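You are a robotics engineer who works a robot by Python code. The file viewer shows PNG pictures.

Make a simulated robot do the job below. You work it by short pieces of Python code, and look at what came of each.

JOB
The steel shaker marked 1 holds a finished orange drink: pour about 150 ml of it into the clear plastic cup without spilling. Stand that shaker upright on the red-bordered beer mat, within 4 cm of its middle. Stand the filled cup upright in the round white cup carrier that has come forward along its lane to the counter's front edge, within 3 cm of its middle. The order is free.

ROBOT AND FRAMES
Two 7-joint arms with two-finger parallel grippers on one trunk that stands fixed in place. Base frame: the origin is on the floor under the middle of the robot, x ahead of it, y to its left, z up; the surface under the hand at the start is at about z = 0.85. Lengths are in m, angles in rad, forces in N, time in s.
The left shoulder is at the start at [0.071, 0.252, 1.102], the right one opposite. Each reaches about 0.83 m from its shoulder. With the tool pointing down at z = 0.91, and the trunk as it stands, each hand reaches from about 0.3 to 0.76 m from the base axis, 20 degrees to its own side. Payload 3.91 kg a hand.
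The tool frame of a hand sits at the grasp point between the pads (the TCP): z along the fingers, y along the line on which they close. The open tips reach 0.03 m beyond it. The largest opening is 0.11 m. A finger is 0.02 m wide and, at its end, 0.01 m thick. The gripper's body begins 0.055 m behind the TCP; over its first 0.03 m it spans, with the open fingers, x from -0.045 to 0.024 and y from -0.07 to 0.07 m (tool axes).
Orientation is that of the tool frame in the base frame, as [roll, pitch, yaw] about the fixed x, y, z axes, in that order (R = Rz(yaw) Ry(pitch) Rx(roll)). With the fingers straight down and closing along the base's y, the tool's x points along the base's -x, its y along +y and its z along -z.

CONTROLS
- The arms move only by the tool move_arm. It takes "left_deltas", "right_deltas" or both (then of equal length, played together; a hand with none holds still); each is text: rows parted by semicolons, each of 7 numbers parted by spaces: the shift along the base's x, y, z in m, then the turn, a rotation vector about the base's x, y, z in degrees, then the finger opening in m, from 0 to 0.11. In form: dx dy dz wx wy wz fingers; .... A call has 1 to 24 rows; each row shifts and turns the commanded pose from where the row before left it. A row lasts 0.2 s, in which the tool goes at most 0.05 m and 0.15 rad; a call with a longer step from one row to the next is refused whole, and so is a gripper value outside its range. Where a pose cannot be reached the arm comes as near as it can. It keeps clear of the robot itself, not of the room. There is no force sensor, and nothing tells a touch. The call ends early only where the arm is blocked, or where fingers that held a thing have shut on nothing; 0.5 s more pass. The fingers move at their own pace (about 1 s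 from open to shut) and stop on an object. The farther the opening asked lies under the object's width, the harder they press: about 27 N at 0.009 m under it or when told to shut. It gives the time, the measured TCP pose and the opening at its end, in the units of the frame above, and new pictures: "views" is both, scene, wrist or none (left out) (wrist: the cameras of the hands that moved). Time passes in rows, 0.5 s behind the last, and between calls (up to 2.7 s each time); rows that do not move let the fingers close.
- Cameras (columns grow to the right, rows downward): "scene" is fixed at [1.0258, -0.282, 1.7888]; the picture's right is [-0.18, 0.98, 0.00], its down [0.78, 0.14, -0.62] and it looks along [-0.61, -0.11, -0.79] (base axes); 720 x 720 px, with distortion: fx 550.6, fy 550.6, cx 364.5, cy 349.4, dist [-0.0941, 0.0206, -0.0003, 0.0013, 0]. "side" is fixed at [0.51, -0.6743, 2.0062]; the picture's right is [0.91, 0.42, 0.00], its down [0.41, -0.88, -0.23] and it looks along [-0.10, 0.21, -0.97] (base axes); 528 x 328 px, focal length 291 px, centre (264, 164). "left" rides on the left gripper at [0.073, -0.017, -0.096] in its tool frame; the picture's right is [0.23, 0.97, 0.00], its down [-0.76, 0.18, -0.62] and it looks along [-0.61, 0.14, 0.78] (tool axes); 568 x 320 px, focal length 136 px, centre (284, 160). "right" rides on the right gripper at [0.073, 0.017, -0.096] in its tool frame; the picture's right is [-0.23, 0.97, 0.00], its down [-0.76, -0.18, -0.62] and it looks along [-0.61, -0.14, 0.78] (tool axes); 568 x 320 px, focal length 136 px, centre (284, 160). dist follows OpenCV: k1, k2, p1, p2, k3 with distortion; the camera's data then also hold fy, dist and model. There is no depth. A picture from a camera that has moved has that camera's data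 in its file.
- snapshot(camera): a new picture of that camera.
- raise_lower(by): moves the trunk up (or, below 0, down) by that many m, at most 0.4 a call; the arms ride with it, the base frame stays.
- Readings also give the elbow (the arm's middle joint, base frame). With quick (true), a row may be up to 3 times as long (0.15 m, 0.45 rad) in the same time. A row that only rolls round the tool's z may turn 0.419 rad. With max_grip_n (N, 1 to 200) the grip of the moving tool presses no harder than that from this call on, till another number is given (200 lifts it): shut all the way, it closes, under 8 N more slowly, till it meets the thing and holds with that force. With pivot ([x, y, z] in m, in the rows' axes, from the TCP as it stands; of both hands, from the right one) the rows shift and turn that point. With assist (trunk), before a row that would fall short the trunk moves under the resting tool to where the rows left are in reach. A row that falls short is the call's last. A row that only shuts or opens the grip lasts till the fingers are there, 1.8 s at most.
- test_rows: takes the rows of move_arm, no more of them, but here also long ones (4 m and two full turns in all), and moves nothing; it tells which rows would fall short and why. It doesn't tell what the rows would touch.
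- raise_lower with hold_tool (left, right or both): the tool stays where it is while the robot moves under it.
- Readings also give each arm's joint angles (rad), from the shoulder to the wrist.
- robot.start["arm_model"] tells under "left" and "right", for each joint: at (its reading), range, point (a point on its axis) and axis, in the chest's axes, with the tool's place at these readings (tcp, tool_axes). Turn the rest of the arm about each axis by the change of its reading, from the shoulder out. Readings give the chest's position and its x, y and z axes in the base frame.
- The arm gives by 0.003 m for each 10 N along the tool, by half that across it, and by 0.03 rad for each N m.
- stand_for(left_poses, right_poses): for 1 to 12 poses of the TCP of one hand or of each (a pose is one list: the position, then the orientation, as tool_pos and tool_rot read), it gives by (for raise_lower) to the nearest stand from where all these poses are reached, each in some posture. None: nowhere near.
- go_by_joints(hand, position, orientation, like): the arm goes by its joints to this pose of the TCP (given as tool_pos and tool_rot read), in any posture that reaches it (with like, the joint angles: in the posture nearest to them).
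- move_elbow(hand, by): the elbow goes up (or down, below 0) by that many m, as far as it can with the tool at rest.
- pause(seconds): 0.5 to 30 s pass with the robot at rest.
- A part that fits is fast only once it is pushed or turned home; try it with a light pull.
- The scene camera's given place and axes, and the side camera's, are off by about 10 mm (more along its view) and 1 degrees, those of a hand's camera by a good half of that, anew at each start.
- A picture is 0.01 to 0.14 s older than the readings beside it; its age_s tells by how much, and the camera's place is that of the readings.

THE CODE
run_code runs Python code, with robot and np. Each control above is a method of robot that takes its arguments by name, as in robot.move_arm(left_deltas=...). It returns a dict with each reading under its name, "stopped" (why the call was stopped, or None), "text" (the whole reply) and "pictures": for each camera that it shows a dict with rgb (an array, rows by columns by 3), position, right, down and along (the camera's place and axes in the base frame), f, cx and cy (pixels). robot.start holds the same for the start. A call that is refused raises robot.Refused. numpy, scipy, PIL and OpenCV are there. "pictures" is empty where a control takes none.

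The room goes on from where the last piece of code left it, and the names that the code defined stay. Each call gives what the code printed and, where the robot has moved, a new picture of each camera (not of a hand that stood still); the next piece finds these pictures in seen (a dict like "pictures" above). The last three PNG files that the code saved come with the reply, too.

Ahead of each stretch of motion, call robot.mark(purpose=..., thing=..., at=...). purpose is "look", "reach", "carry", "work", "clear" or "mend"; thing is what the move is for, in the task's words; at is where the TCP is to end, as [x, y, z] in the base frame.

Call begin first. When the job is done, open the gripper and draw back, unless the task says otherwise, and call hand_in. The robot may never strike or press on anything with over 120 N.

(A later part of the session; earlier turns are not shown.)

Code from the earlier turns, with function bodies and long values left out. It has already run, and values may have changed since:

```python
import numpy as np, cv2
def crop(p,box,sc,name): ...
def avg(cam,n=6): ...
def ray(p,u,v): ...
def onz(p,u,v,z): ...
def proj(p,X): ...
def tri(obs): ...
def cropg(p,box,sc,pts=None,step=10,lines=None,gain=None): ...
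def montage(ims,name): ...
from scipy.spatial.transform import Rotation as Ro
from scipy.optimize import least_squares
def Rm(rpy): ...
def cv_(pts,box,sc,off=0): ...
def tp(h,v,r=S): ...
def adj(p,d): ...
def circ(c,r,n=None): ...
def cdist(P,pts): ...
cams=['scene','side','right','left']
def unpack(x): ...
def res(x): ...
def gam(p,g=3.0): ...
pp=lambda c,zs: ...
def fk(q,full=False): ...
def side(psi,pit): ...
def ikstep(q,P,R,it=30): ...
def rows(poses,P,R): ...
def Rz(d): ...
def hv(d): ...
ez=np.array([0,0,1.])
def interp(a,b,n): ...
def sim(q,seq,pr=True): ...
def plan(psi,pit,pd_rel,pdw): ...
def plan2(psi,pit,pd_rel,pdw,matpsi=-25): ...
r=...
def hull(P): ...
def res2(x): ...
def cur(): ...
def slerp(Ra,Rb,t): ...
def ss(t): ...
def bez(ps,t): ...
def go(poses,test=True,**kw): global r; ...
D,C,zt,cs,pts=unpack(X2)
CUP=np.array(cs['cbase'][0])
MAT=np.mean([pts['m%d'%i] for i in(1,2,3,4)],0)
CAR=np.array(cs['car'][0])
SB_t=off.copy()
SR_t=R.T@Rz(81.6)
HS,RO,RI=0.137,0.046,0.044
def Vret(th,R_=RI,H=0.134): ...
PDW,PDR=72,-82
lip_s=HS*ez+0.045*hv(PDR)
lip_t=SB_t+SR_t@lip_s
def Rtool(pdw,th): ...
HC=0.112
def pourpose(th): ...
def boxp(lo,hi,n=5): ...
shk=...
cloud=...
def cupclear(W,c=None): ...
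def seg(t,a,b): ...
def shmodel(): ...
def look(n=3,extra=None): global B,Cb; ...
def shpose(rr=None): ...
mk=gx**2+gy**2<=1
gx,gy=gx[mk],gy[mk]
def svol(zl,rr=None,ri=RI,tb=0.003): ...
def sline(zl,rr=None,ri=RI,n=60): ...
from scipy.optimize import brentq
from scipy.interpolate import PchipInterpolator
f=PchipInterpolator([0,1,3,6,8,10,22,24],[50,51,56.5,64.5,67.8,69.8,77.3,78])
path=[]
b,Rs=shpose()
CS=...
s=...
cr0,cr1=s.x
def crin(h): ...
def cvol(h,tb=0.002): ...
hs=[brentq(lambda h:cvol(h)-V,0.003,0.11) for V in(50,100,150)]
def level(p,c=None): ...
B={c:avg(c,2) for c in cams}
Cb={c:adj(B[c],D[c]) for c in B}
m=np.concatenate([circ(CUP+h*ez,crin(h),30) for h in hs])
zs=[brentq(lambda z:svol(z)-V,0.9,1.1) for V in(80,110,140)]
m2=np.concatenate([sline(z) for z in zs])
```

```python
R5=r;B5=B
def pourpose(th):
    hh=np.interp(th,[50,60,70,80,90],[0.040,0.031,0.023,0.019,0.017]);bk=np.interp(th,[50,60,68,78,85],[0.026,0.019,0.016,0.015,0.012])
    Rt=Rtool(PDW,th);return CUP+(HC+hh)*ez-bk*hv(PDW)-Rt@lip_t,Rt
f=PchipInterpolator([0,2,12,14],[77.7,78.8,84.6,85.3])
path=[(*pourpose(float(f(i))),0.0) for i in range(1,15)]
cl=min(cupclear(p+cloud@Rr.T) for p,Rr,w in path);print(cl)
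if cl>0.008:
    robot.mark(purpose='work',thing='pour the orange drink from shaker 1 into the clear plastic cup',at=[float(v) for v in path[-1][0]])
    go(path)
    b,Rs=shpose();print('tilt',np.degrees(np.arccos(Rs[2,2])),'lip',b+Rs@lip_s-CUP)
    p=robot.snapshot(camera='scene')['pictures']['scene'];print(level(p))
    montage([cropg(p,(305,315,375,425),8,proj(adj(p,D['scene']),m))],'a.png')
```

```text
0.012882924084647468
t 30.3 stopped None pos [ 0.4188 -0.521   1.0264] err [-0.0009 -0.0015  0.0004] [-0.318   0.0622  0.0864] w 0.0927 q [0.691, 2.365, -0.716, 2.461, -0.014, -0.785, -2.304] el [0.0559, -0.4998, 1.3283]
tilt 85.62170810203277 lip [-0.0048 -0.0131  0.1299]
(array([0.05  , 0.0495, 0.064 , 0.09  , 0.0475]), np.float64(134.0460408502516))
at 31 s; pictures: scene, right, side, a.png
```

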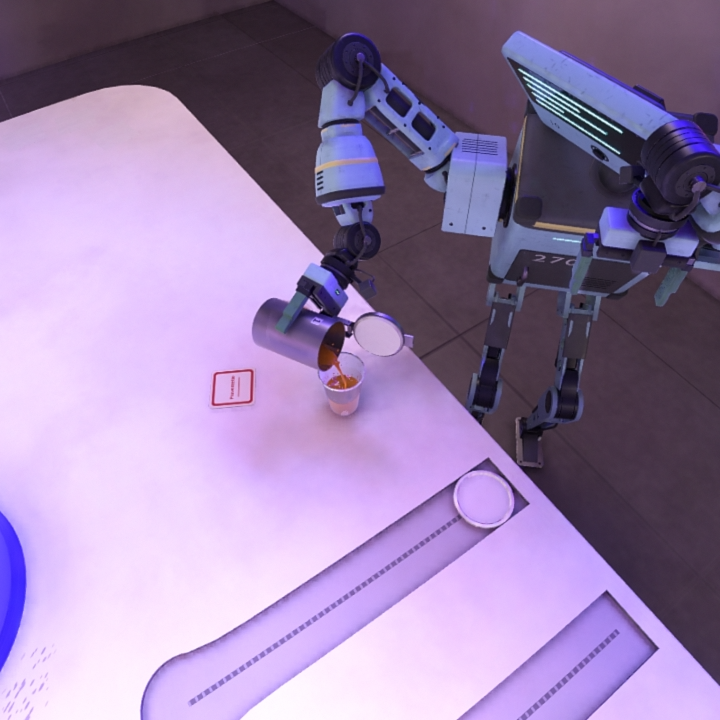

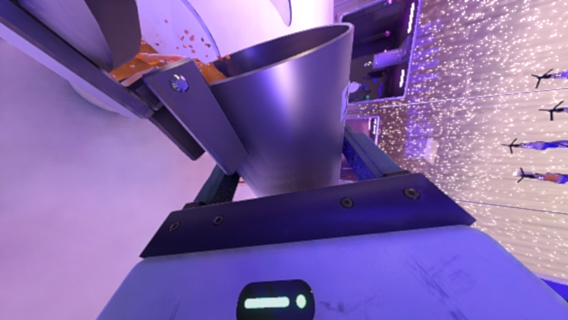

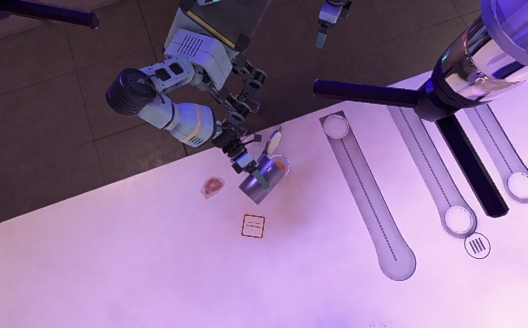

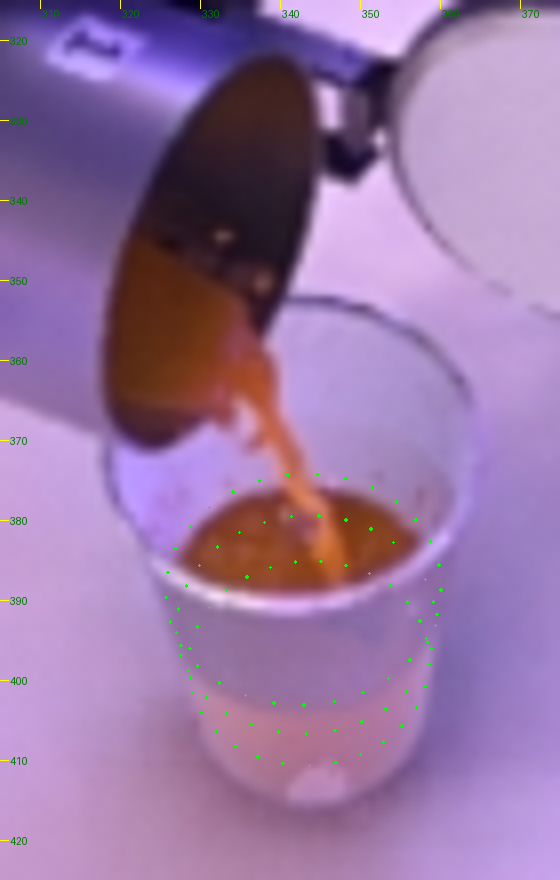

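```python
B={c:avg(c,2) for c in cams};Cb={c:adj(B[c],D[c]) for c in B}
print(level(seen['scene']),level(B['scene']))
hs=[brentq(lambda h:cvol(h)-V,0.003,0.11) for V in(150,)]
m=np.concatenate([circ(CUP+h*ez,crin(h),30) for h in hs])
zs=[brentq(lambda z:svol(z)-V,0.9,1.1) for V in(10,25)];m2=np.concatenate([sline(z) for z in zs])
montage([cropg(B['scene'],(305,315,375,425),10),cropg(B['scene'],(305,315,375,425),10,proj(Cb['scene'],np.r_[m,m2]))],'a.png')
montage([cropg(B['left'],(85,30,170,90),10,gain=(10,99)),cropg(B['left'],(85,30,170,90),10,proj(Cb['left'],m))],'b.png')
montage([cropg(B['right'],(40,0,260,160),6,proj(Cb['right'],np.r_[m,m2]))],'c.png')
```

```text
scene 0.39028163580246916
side 0.4046139751170239
right 2.784315397593897
left 5.051965045481221
(array([0.048 , 0.0505, 0.0555, 0.0475, 0.09  ]), np.float64(135.68028155887777)) (array([0.0565, 0.058 , 0.058 , 0.057 , 0.09  ]), np.float64(160.81919666001605))
at 36 s; pictures: a.png, b.png, c.png
```

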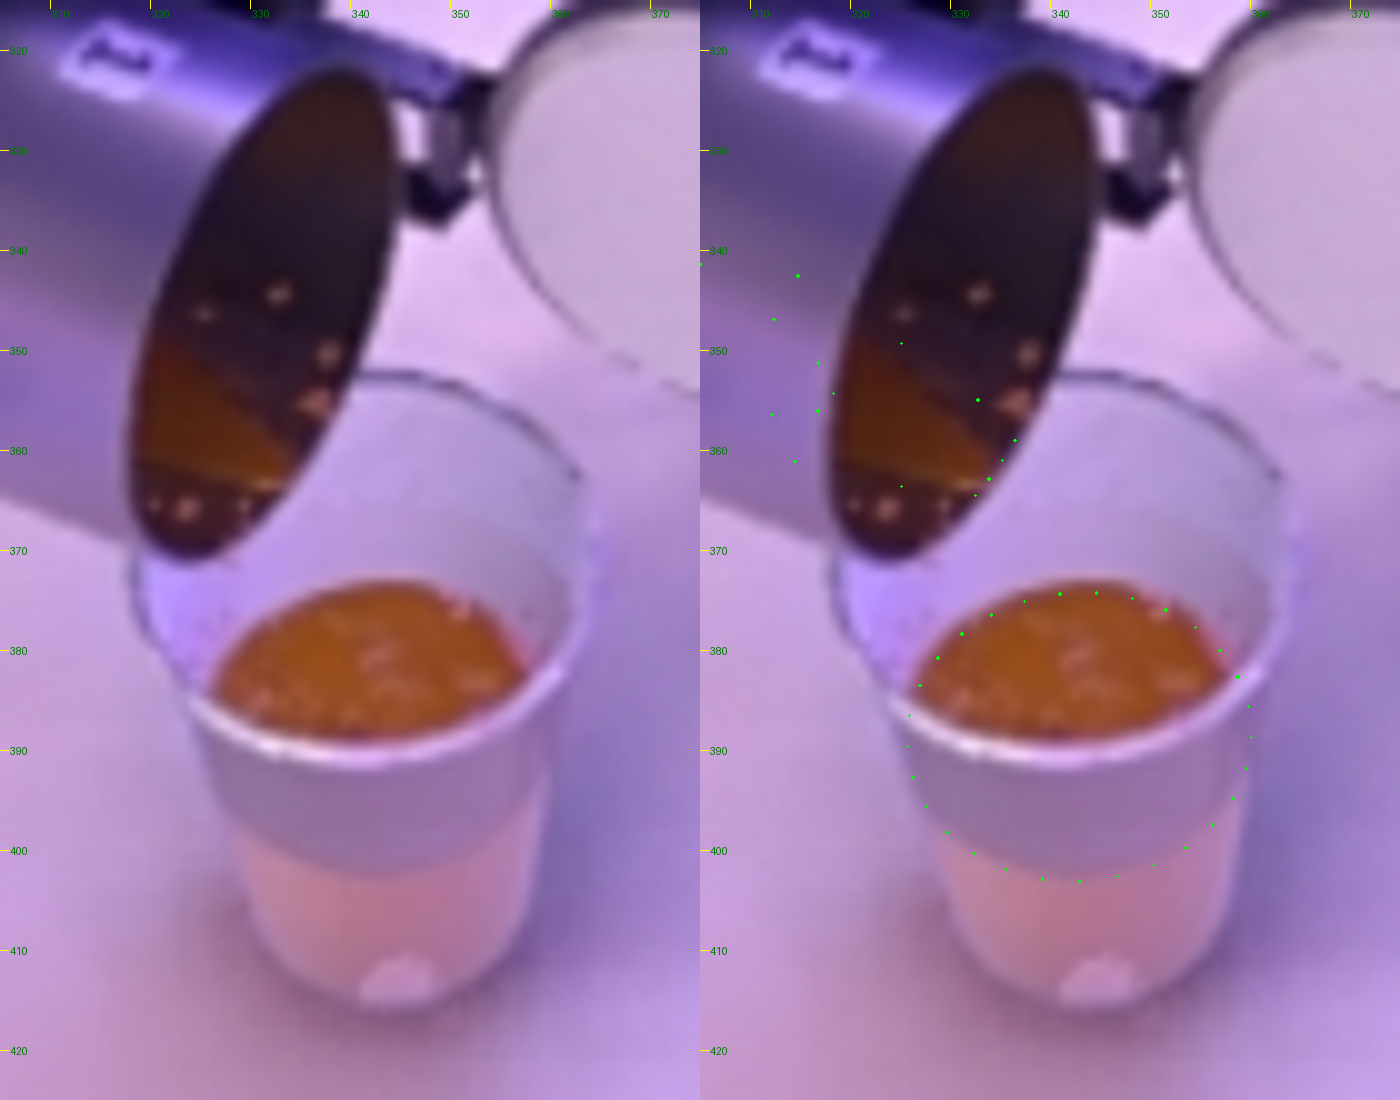

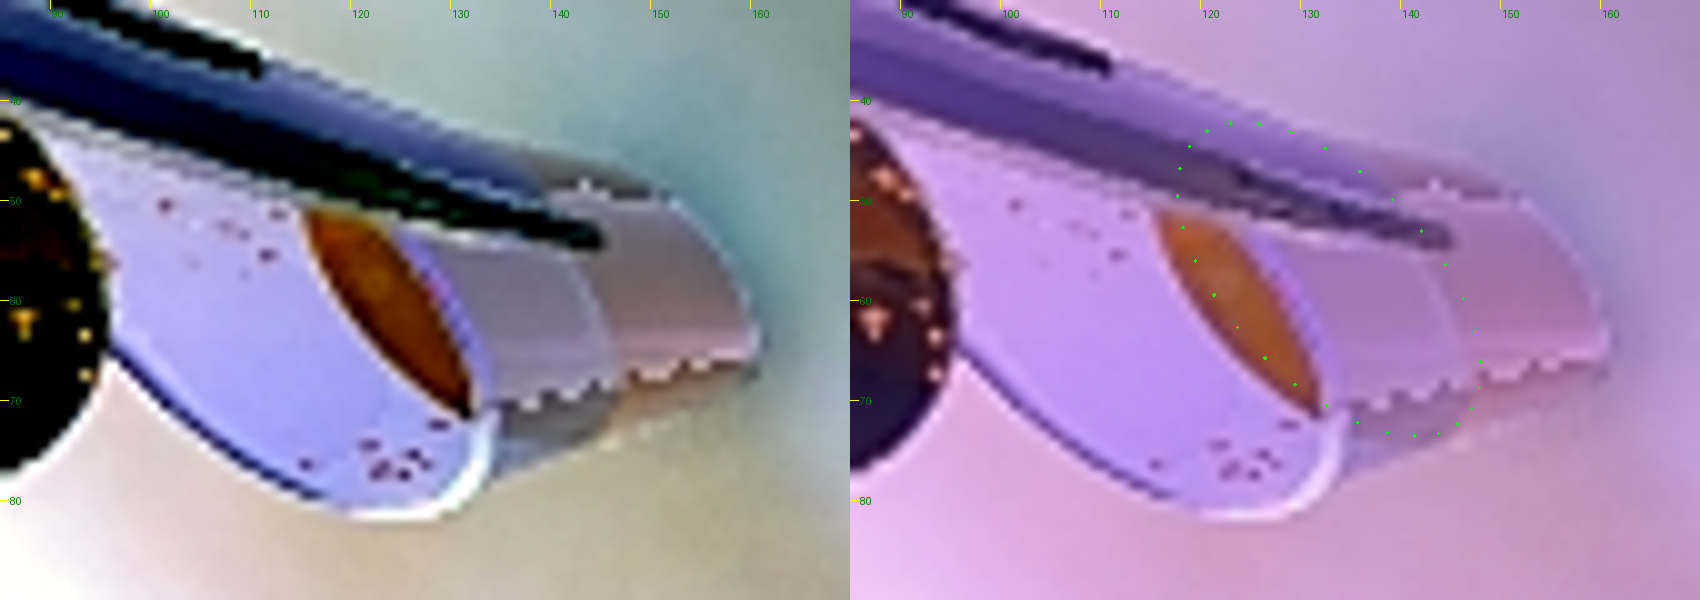

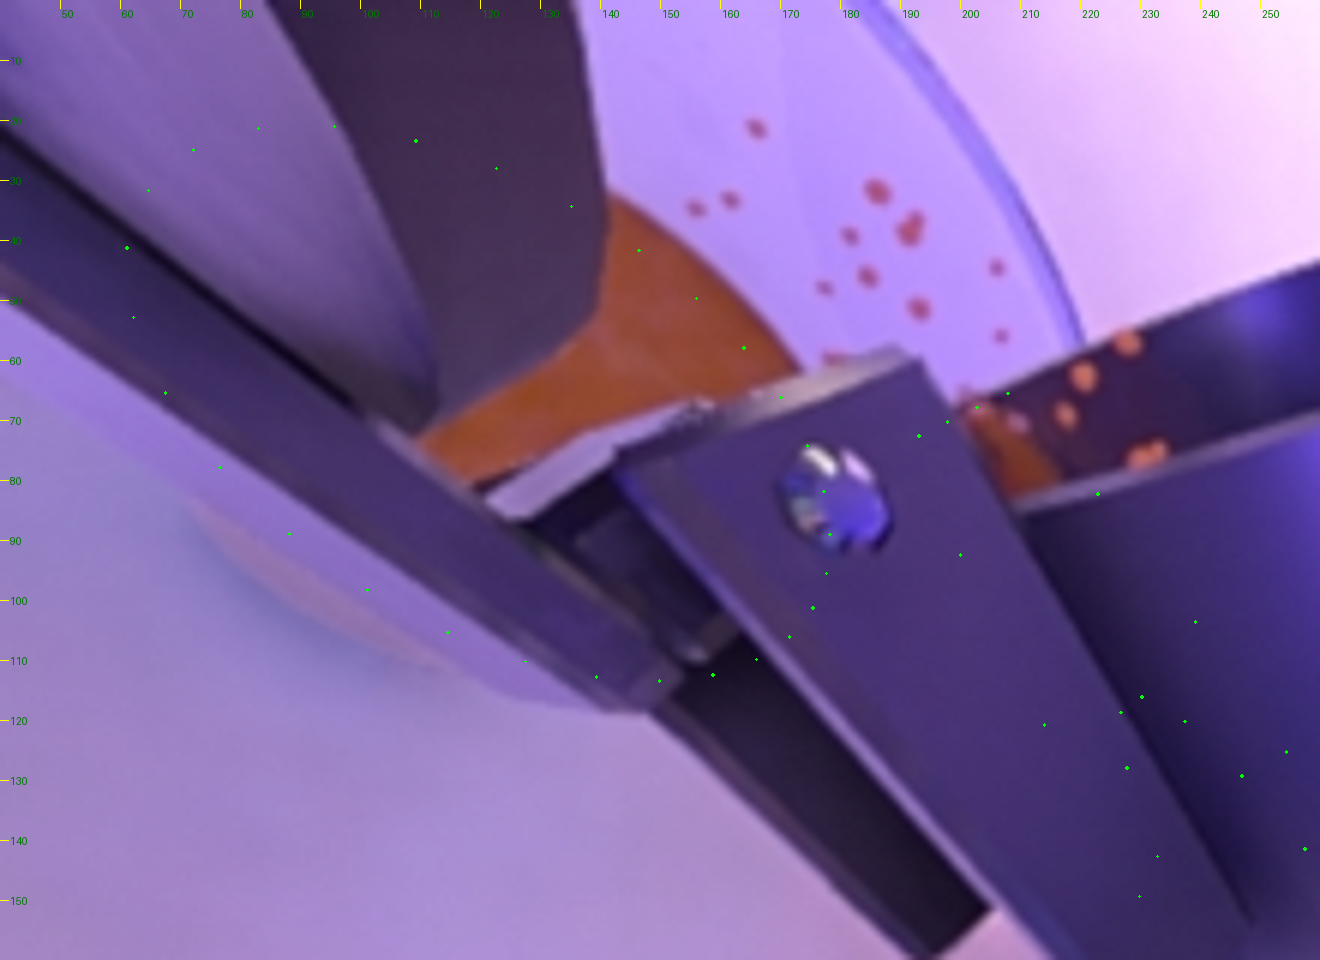

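```python
R6=r;B6=B
P,R=cur();Rm_=Rtool(PDW-6,0);Pm=MAT-Rm_@SB_t;print(MAT,Pm)
n=24;path=[]
for t in np.arange(1,n+1)/n:
    th=85.5*(1-seg(t,0,0.85));Rt=Rtool(PDW-6*seg(t,0.3,0.85),th)
    pl=pourpose(max(th,50))[0]+0.006*ez*seg(t,0,0.3)
    s1=seg(t,0.25,0.95);s2=seg(t,0.5,1.0)
    p=np.r_[pl[:2]*(1-s1)+Pm[:2]*s1,pl[2]*(1-s2)+(Pm[2]+0.010)*s2];path.append((p,Rt,0.0))
def check(path,cl=None,c=None):
    cl=cloud if cl is None else cl
    q=np.array(r['right_joint angles']);pp_,rp_=cur();o=[]
    for p,Rr,w in path:
        W=p+cl@Rr.T;q,e=ikstep(q,p,Rr);o.append([np.linalg.norm(p-pp_),Ro.from_matrix(Rr@rp_.T).magnitude(),cupclear(W,c),W[:,2].min()-zt,q[4],q[5],fk(q,True)[2][3][2],e]);pp_,rp_=p,Rr
    return np.array(o)
o=check(path);print(o.min(0),o.max(0))
if o[:,2].min()>0.011 and o[:,1].max()<0.148 and o[:,3].min()>0.008:
    robot.mark(purpose='carry',thing='steel shaker marked 1, onto the red-bordered beer mat',at=[float(v) for v in Pm])
    go(path)
    B={c:avg(c,2) for c in cams};Cb={c:adj(B[c],D[c]) for c in B}
    mm=np.r_[shmodel(),[pts['m%d'%i] for i in(1,2,3,4)]]
    montage([cropg(B['scene'],(185,295,385,435),5,proj(Cb['scene'],mm)),cropg(B['side'],(215,150,300,255),7,proj(Cb['side'],mm))],'a.png')
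    print(level(B['scene']),shpose()[0]-MAT)
```

```text
[ 0.4606 -0.6682  0.8552] [ 0.4506 -0.668   0.9196]
[ 0.0014  0.      0.0148  0.012  -0.3001 -0.7908  1.0135  0.    ] [ 0.0138  0.1099  0.1257  0.1035 -0.0066  0.2224  1.3245  0.0001]
t 41.4 stopped None pos [ 0.4509 -0.6674  0.9292] err [ 0.0003  0.0006 -0.0004] [-0.3371  0.1761 -0.2095] w 0.0927 q [2.684, 2.03, -2.306, 1.667, -0.234, 0.216, -1.646] el [-0.0231, -0.5617, 1.0132]
scene 0.37685924639917695
side 0.4000792990884454
right 5.04367939407277
left 3.8006189480633803
(array([0.057 , 0.0595, 0.0595, 0.0595, 0.0595]), np.float64(165.98907085081564)) [0.0001 0.0002 0.0096]
at 41 s; pictures: scene, right, side, a.png
```

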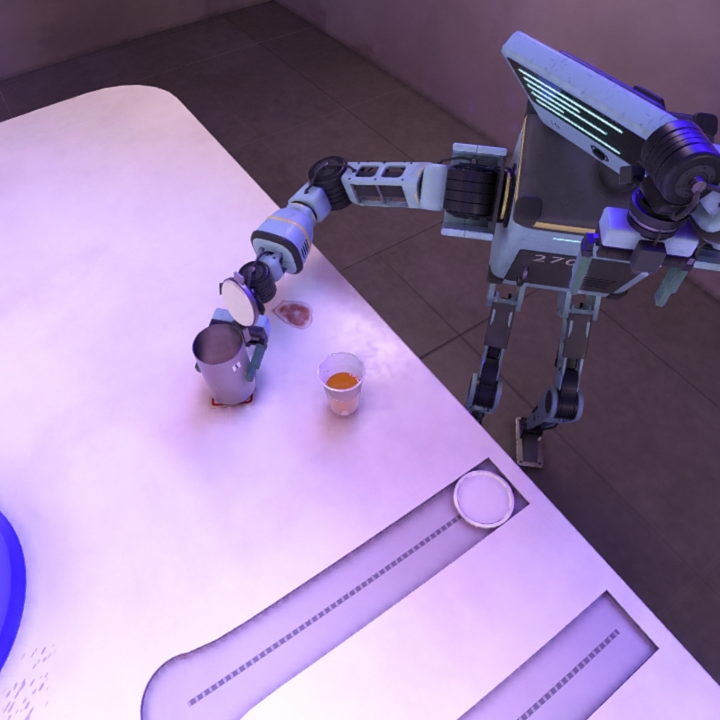

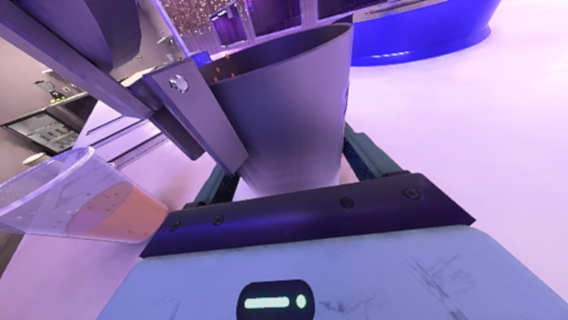

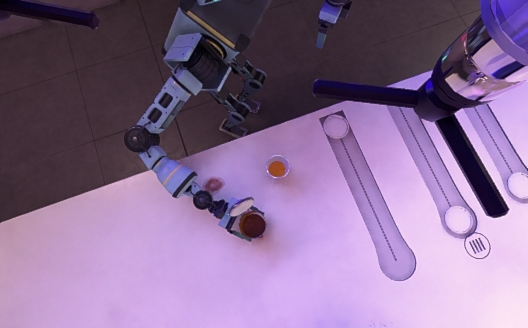

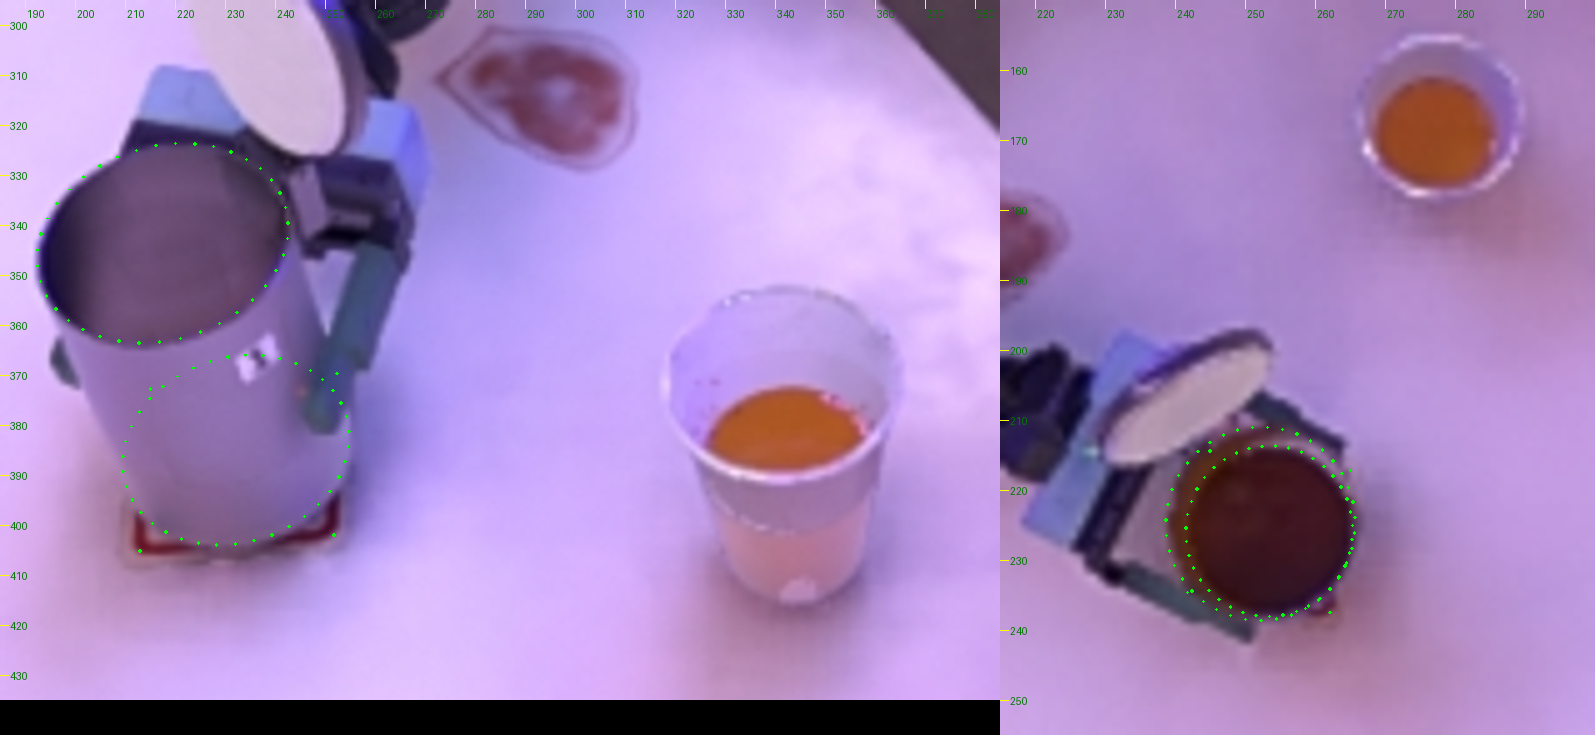

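```python
R7=r;B7={c:avg(c,8) for c in cams};B=B7;Cb={c:adj(B[c],D[c]) for c in B}
print(level(B['scene']))
m=np.r_[circ(CUP+0.0585*ez,crin(0.0585),30),circ(*cs['crim'],40),circ(CUP,cr0,30)]
montage([cropg(B['right'],(0,135,185,255),9)],'a.png')
montage([cropg(B['right'],(0,135,185,255),9,proj(Cb['right'],m))],'b.png')
montage([cropg(B['left'],(80,25,170,90),10,proj(Cb['left'],m)),cropg(B['scene'],(312,345,372,422),12,proj(Cb['scene'],m))],'c.png')
```

```text
scene 0.6569518099009664
side 0.6906802681200441
right 3.2627561267574703
left 3.5255549985961796
(array([0.057 , 0.0595, 0.0595, 0.0595, 0.0595]), np.float64(165.98907085081564))
at 41 s; pictures: a.png, b.png, c.png
```

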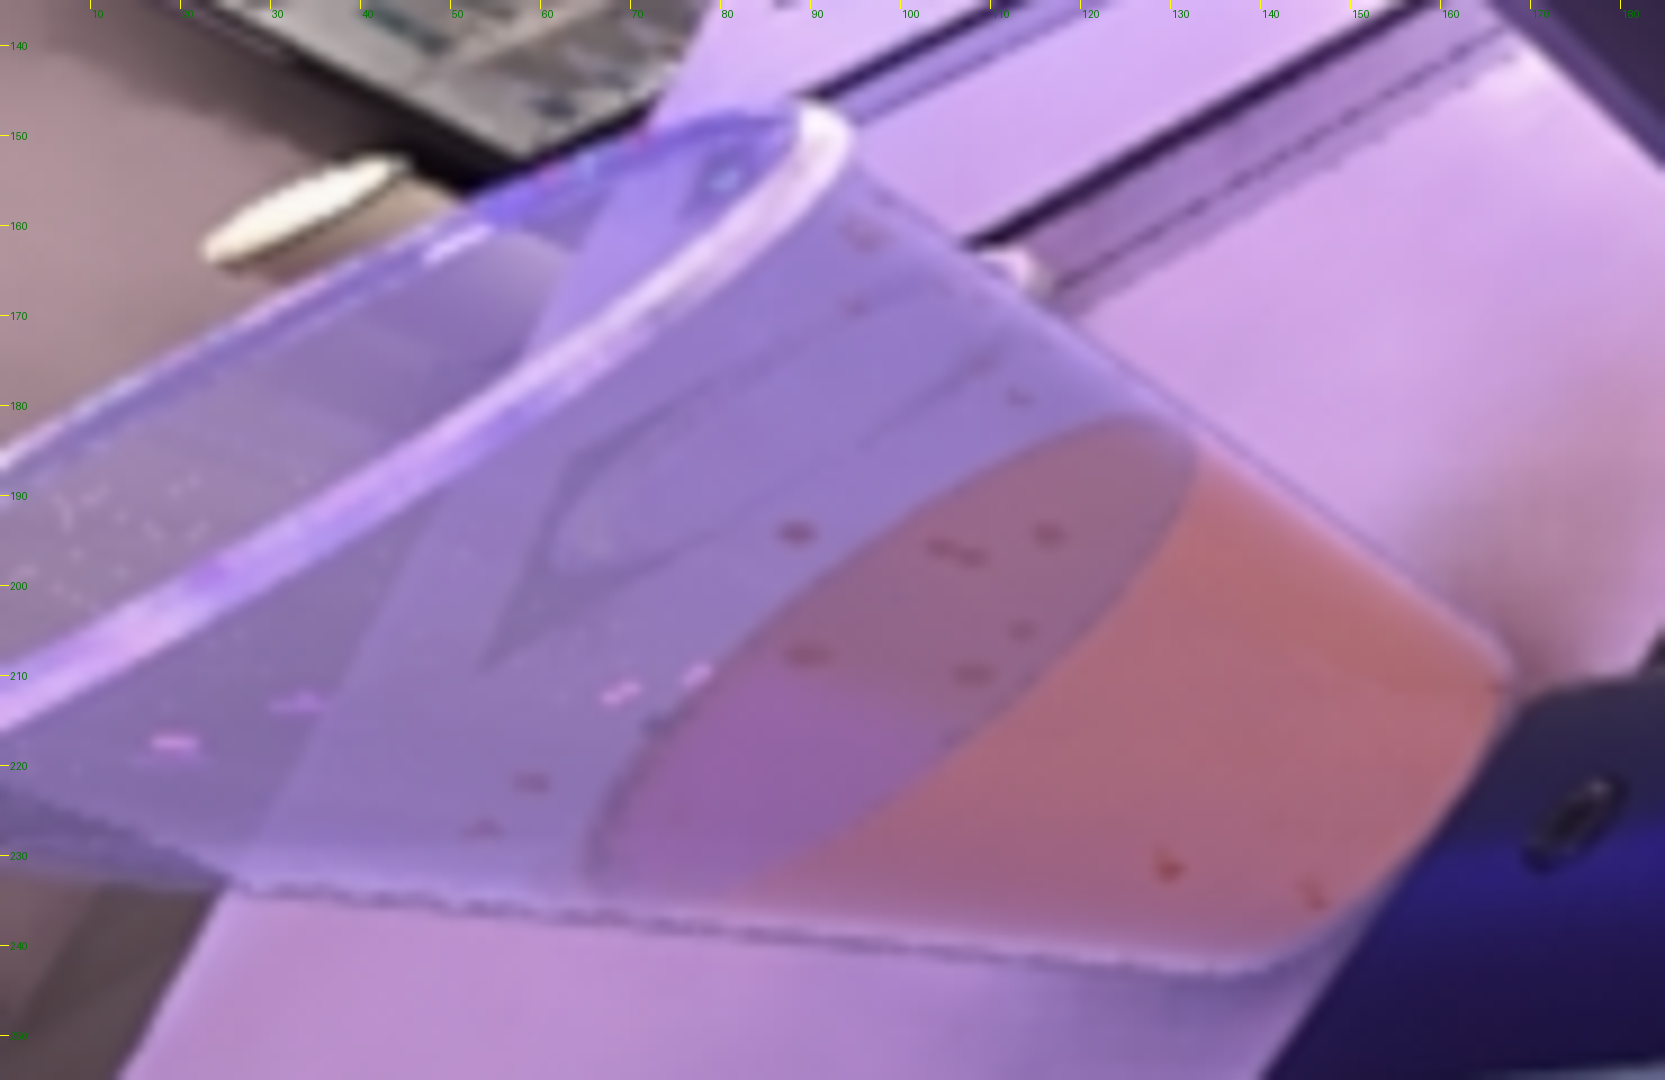

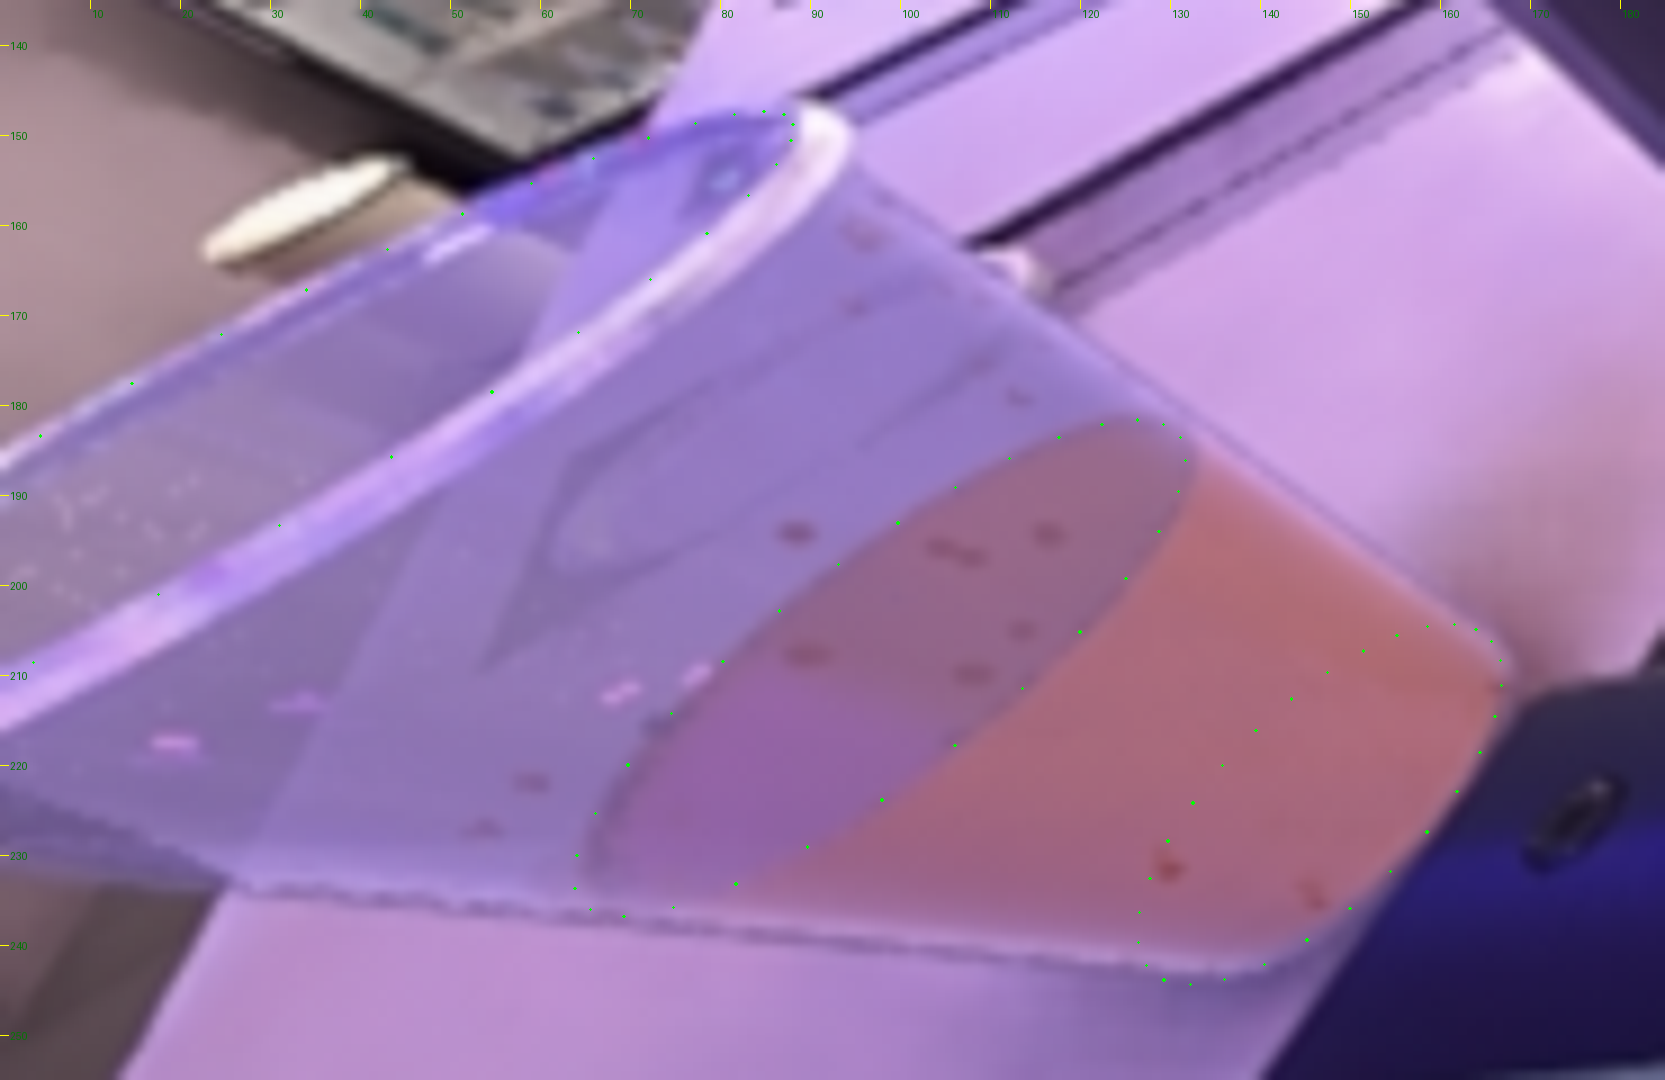

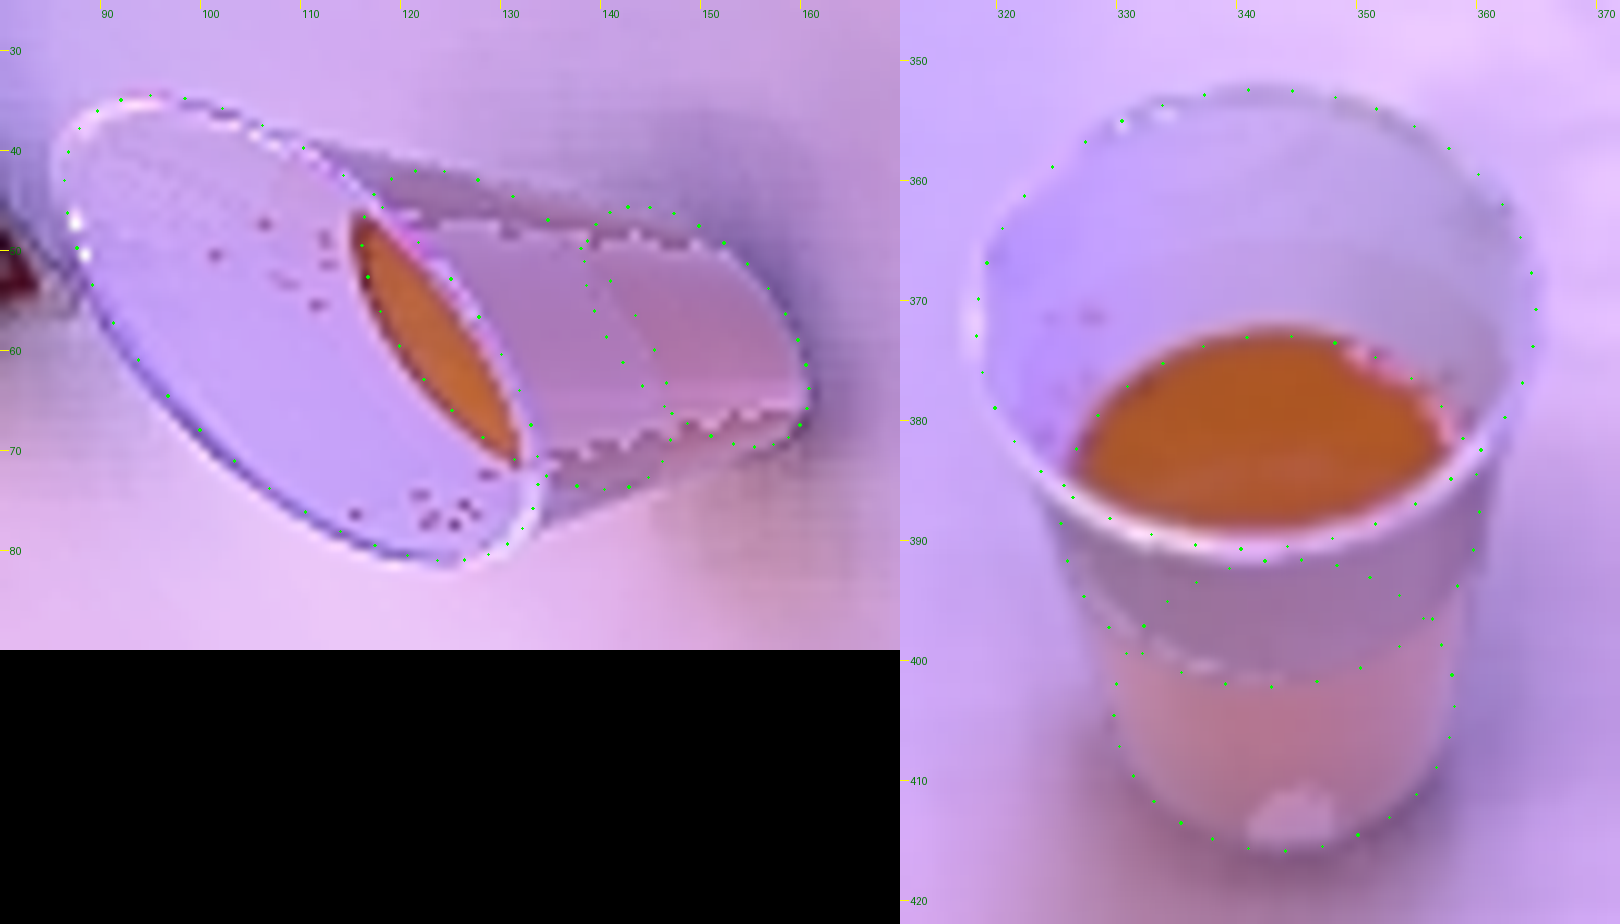

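```python
P,R=cur();Rm_=Rtool(PDW-6,0);Pm=np.r_[P[:2],(MAT-Rm_@SB_t)[2]]
hand=np.concatenate([boxp([-.01,-.07,-.055],[.01,-.055,.03]),boxp([-.01,.055,-.055],[.01,.07,.03]),boxp([-.045,-.07,-.1],[.024,.07,-.055]),boxp([.06,0,-.13],[.1,.04,-.09]),boxp([-.05,-.05,-.24],[.05,.05,-.1])])
SHK=Pm+(SB_t+shk@SR_t.T)@Rm_.T
from scipy.spatial import cKDTree
kd=cKDTree(SHK)
def mk_paths(pc,pit,pe,hg=0.075):
    Rc=side(pc,pit);Gc=CUP+hg*ez-0.008*hv(pc);Pre=Gc-0.085*hv(pc)+0.012*ez
    h0=hv(-2)
    a=[(bez([Pm,Pm-0.13*h0,Pm-0.15*h0+0.015*ez,Pre-0.045*hv(pc)-0.03*hv(90)+0.01*ez,Pre],ss(t)),slerp(Rm_,Rc,seg(t,0.35,1)),0.11) for t in np.arange(1,17)/16]
    b=[(bez([Pre,Gc-0.04*hv(pc),Gc],ss(t)),Rc,0.11) for t in np.arange(1,8)/7]
    Re=side(pe,pit);Ge=np.r_[CAR[:2],zt-0.008]+hg*ez-0.008*hv(pe)
    c=[(bez([Gc,Gc+0.06*ez,Ge+0.07*ez,Ge+0.02*ez],ss(t)),slerp(Rc,Re,seg(t,0.1,0.9)),0.11) for t in np.arange(1,21)/20]
    d=[(Ge,Re,0.11)]+[(Ge+t*(-0.11*hv(pe)+0.05*ez),Re,0.11) for t in np.arange(1,7)/6]
    return a,b,c,d
for pc,pit,pe in[(20,12,30),(20,20,30),(20,20,15),(20,20,50),(10,20,15),(10,25,30),(20,25,45)]:
    q=np.array(r['right_joint angles']);print(pc,pit,pe)
    for k,pa in enumerate(mk_paths(pc,pit,pe)):
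        em=0;el=9;dq=0;ds=9;dc=9;q1=0
        for p,Rr,w in pa:
            q2,e=ikstep(q,p,Rr);dq=max(dq,abs(q2-q).max());q=q2;em=max(e,em);el=min(el,fk(q,True)[2][3][2]);q1=max(q1,q[0])
            W=p+hand@Rr.T;ds=min(ds,kd.query(W)[0].min());dc=min(dc,cupclear(W))
        print('   ',k,np.round(q,2),'err %.3f elmin %.2f dq %.2f q1max %.2f ds %.3f dc %.3f'%(em,el,dq,q1,ds,dc),np.round(fk(q,True)[2][3],2))
```

```text
20 12 30
    0 [ 2.27  2.23 -2.09  2.25 -0.33  0.25 -1.63] err 0.000 elmin 1.00 dq 0.07 q1max 2.72 ds 0.005 dc 0.043 [-0.11 -0.53  1.06]
    1 [ 2.49  1.96 -2.32  2.18 -0.29  0.04 -1.63] err 0.000 elmin 1.04 dq 0.06 q1max 2.49 ds 0.076 dc 0.015 [-0.02 -0.57  1.04]
    2 [ 2.21  0.88 -2.12  2.05 -0.38 -0.66 -1.12] err 0.000 elmin 1.04 dq 0.13 q1max 2.48 ds 0.076 dc 0.000 [ 0.3  -0.49  1.11]
    3 [ 2.35  1.23 -2.23  2.4  -0.36 -0.65 -1.28] err 0.000 elmin 1.10 dq 0.07 q1max 2.35 ds 0.237 dc 0.072 [ 0.2  -0.56  1.12]
20 20 30
    0 [ 1.98  2.16 -1.87  2.28 -0.34  0.18 -1.51] err 0.000 elmin 1.00 dq 0.07 q1max 2.72 ds 0.005 dc 0.043 [-0.09 -0.55  1.11]
    1 [ 1.94  1.86 -1.83  2.21 -0.31 -0.03 -1.47] err 0.000 elmin 1.10 dq 0.06 q1max 1.98 ds 0.076 dc 0.010 [ 0.   -0.58  1.11]
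    2 [ 1.23  0.79 -0.81  2.06  0.48 -0.78 -2.53] err 0.000 elmin 0.93 dq 0.30 q1max 1.92 ds 0.073 dc 0.000 [ 0.25 -0.47  0.93]
    3 [ 1.03  1.14 -0.65  2.41  0.51 -0.76 -2.36] err 0.000 elmin 0.92 dq 0.07 q1max 1.19 ds 0.237 dc 0.070 [ 0.17 -0.55  0.98]
20 20 15
    0 [ 1.98  2.16 -1.87  2.28 -0.34  0.18 -1.51] err 0.000 elmin 1.00 dq 0.07 q1max 2.72 ds 0.005 dc 0.043 [-0.09 -0.55  1.11]
    1 [ 1.94  1.86 -1.83  2.21 -0.31 -0.03 -1.47] err 0.000 elmin 1.10 dq 0.06 q1max 1.98 ds 0.076 dc 0.010 [ 0.   -0.58  1.11]
    2 [ 1.37  0.77 -1.04  2.11  0.14 -1.05 -2.09] err 0.000 elmin 0.95 dq 0.17 q1max 1.92 ds 0.073 dc 0.000 [ 0.28 -0.47  0.95]
    3 [ 1.29  0.98 -0.98  2.51  0.14 -1.24 -2.  ] err 0.002 elmin 0.94 dq 0.08 q1max 1.33 ds 0.314 dc 0.125 [ 0.23 -0.52  0.97]
20 20 50
    0 [ 1.98  2.16 -1.87  2.28 -0.34  0.18 -1.51] err 0.000 elmin 1.00 dq 0.07 q1max 2.72 ds 0.005 dc 0.043 [-0.09 -0.55  1.11]
    1 [ 1.94  1.86 -1.83  2.21 -0.31 -0.03 -1.47] err 0.000 elmin 1.10 dq 0.06 q1max 1.98 ds 0.076 dc 0.010 [ 0.   -0.58  1.11]
    2 [-0.95  2.19  1.13  1.88 -0.11 -0.05 -1.49] err 0.000 elmin 1.11 dq 0.60 q1max 1.92 ds 0.073 dc 0.000 [ 0.29 -0.51  1.11]
    3 [-0.57  1.88  0.8   2.1  -0.15  0.08 -1.49] err 0.000 elmin 1.09 dq 0.13 q1max 0.00 ds 0.132 dc 0.004 [ 0.19 -0.56  1.14]
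10 20 15
    0 [ 1.94  2.17 -1.89  2.44 -0.26 -0.12 -1.56] err 0.000 elmin 1.00 dq 0.10 q1max 2.72 ds 0.005 dc 0.043 [-0.09 -0.54  1.12]
    1 [ 1.94  1.85 -1.86  2.31 -0.19 -0.3  -1.54] err 0.000 elmin 1.10 dq 0.07 q1max 1.95 ds 0.091 dc 0.010 [ 0.01 -0.58  1.1 ]
    2 [ 1.79  0.85 -1.54  2.11  0.11 -1.02 -1.71] err 0.000 elmin 1.03 dq 0.12 q1max 1.93 ds 0.089 dc 0.000 [ 0.3  -0.48  1.03]
    3 [ 1.79  1.07 -1.53  2.51  0.1  -1.2  -1.69] err 0.002 elmin 1.02 dq 0.08 q1max 1.79 ds 0.314 dc 0.125 [ 0.25 -0.53  1.05]
10 25 30
    0 [ 1.71  2.14 -1.69  2.45 -0.21 -0.15 -1.51] err 0.000 elmin 1.00 dq 0.10 q1max 2.72 ds 0.005 dc 0.044 [-0.07 -0.55  1.16]
    1 [ 1.54  1.84 -1.47  2.31 -0.04 -0.31 -1.58] err 0.000 elmin 1.14 dq 0.06 q1max 1.70 ds 0.088 dc 0.010 [ 0.02 -0.58  1.14]
    2 [ 1.44  0.86 -1.03  2.05  0.55 -0.8  -2.41] err 0.000 elmin 0.97 dq 0.14 q1max 1.53 ds 0.085 dc 0.000 [ 0.27 -0.49  0.97]
    3 [ 1.33  1.21 -0.93  2.4   0.58 -0.79 -2.28] err 0.000 elmin 0.96 dq 0.07 q1max 1.39 ds 0.237 dc 0.070 [ 0.19 -0.56  1.02]
20 25 45
    0 [ 1.76  2.13 -1.7   2.3  -0.34  0.15 -1.44] err 0.000 elmin 1.00 dq 0.09 q1max 2.72 ds 0.005 dc 0.044 [-0.07 -0.55  1.15]
    1 [ 1.46  1.85 -1.4   2.21 -0.3  -0.05 -1.38] err 0.000 elmin 1.14 dq 0.08 q1max 1.76 ds 0.072 dc 0.010 [ 0.02 -0.58  1.14]
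    2 [-0.72  2.28  0.88  1.93 -0.12 -0.18 -1.3 ] err 0.000 elmin 1.15 dq 0.33 q1max 1.45 ds 0.070 dc 0.000 [ 0.3  -0.49  1.16]
    3 [-0.31  1.98  0.51  2.19 -0.1  -0.08 -1.41] err 0.000 elmin 1.14 dq 0.12 q1max 0.00 ds 0.152 dc 0.027 [ 0.2  -0.55  1.18]
at 41 s; pictures: none, as the robot has not moved
```

```python
robot.mark(purpose='carry',thing='steel shaker marked 1, onto the red-bordered beer mat',at=[float(v) for v in Pm])
go([(P+(Pm-0.0003*ez-P)*s,slerp(R,Rm_,s),0.0) for s in(0.4,0.8,1.0)])
PA,PB,PC_,PD=mk_paths(20,12,30)
robot.mark(purpose='clear',thing='steel shaker marked 1',at=[float(v) for v in Pm])
P,R=cur()
go([(P,R,0.11)])
B={c:avg(c,2) for c in cams};Cb={c:adj(B[c],D[c]) for c in B}
mm=np.r_[shmodel(),[pts['m%d'%i] for i in(1,2,3,4)]]
montage([cropg(B['scene'],(185,295,295,425),6,proj(Cb['scene'],mm)),cropg(B['right'],(130,0,430,220),3,proj(Cb['right'],mm))],'a.png')
```

```text
t 42.3 stopped None pos [ 0.4511 -0.6676  0.9191] err [ 0.0002 -0.0002 -0.0002] [ 0.2218 -0.1239  0.3908] w 0.0927 q [2.744, 2.04, -2.36, 1.639, -0.229, 0.244, -1.67] el [-0.0211, -0.5573, 1.0037]
t 42.9 stopped None pos [ 0.4507 -0.6673  0.9199] err [-0.0004  0.0003  0.0008] [-0.0482  0.0024 -0.0539] w 0.1101 q [2.742, 2.042, -2.36, 1.642, -0.23, 0.243, -1.67] el [-0.0211, -0.5573, 1.0037]
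scene 0.3768180941358025
side 0.40067211751662973
right 2.8845565580985917
left 1.4445284991197183
at 43 s; pictures: scene, right, side, a.png
```

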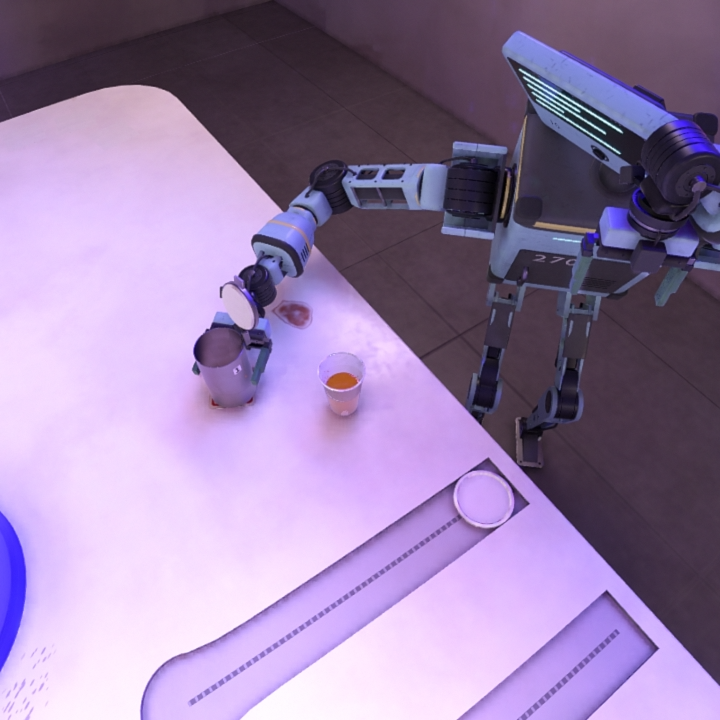

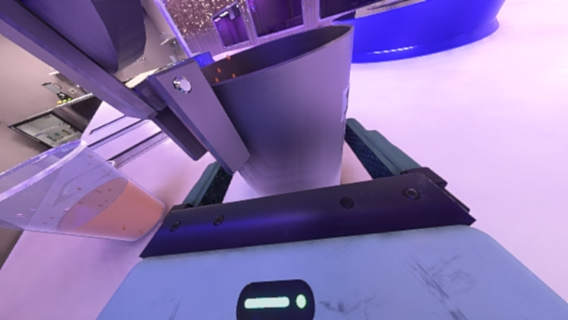

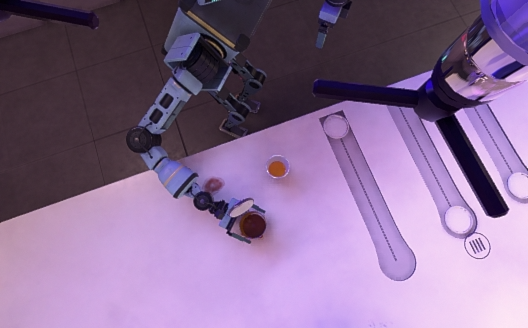

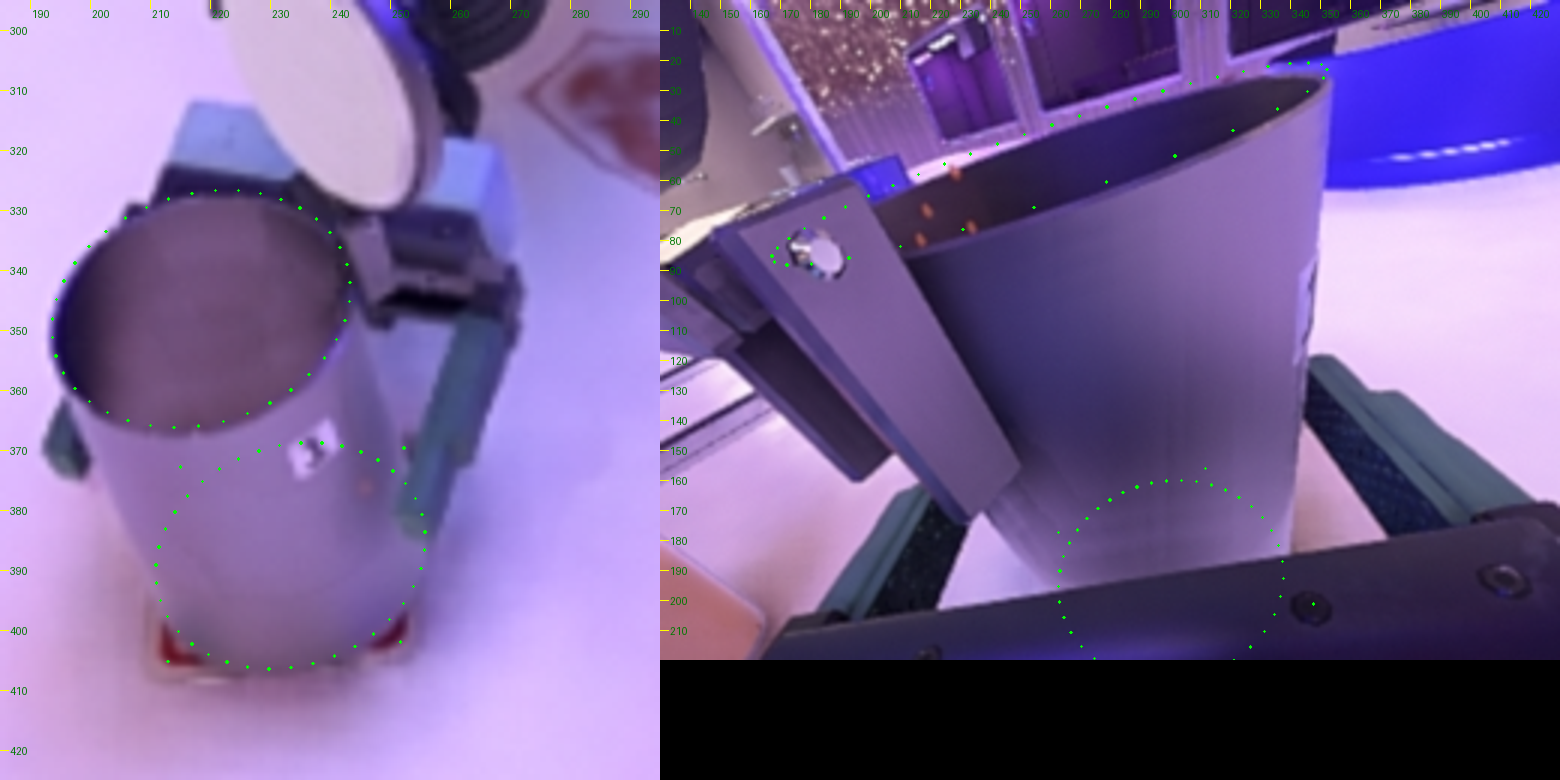

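```python
P,R=cur();h0=R[:,2]*[1,1,0];h0/=np.linalg.norm(h0)
Rc=side(20,12);HG=0.075;Gc=CUP+HG*ez-0.008*hv(20);Pre=Gc-0.075*hv(20)+0.006*ez
cp=[P,P-0.06*h0,P-0.11*h0,P-0.15*h0,P-0.13*h0+0.01*ez,Pre-0.05*hv(20)-0.02*hv(90)+0.004*ez,Pre]
u=np.linspace(0,1,400);cv=np.array([bez(cp,t) for t in u]);L=np.r_[0,np.cumsum(np.linalg.norm(np.diff(cv,axis=0),axis=1))]
n=14;path=[]
for t in np.arange(1,n+1)/n:
    s=ss(t)*L[-1];path.append((bez(cp,np.interp(s,L,u)),slerp(R,Rc,seg(s,0.08,L[-1])),0.11))
ds=np.array([kd.query(p+hand@Rr.T)[0].min() for p,Rr,w in path]);o=check(path,hand);print(ds,o.min(0),o.max(0),sep='\n')
if ds.min()>0.006 and o[:,2].min()>0.015:
    robot.mark(purpose='reach',thing='filled clear plastic cup',at=[float(v) for v in Gc])
    go(path)
    B={c:avg(c,4) for c in cams};Cb={c:adj(B[c],D[c]) for c in B}
    m=np.r_[circ(CUP+0.0585*ez,crin(0.0585),30),circ(*cs['crim'],40),circ(CUP,cr0,30),circ(*cs['car'],30)]
    montage([cropg(B['right'],(120,10,400,200),6,proj(Cb['right'],m))],'a.png')
```

```text
[0.0047 0.0089 0.0118 0.0236 0.0327 0.0552 0.0419 0.0243 0.0257 0.0375 0.0556 0.0683 0.0755 0.0767]
[ 0.0047  0.      0.0365  0.0295 -0.3413  0.2235  1.0046  0.    ]
[ 0.034   0.076   0.1317  0.0491 -0.2343  0.4079  1.0497  0.0001]
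at 43 s; pictures: none, as the robot has not moved
```

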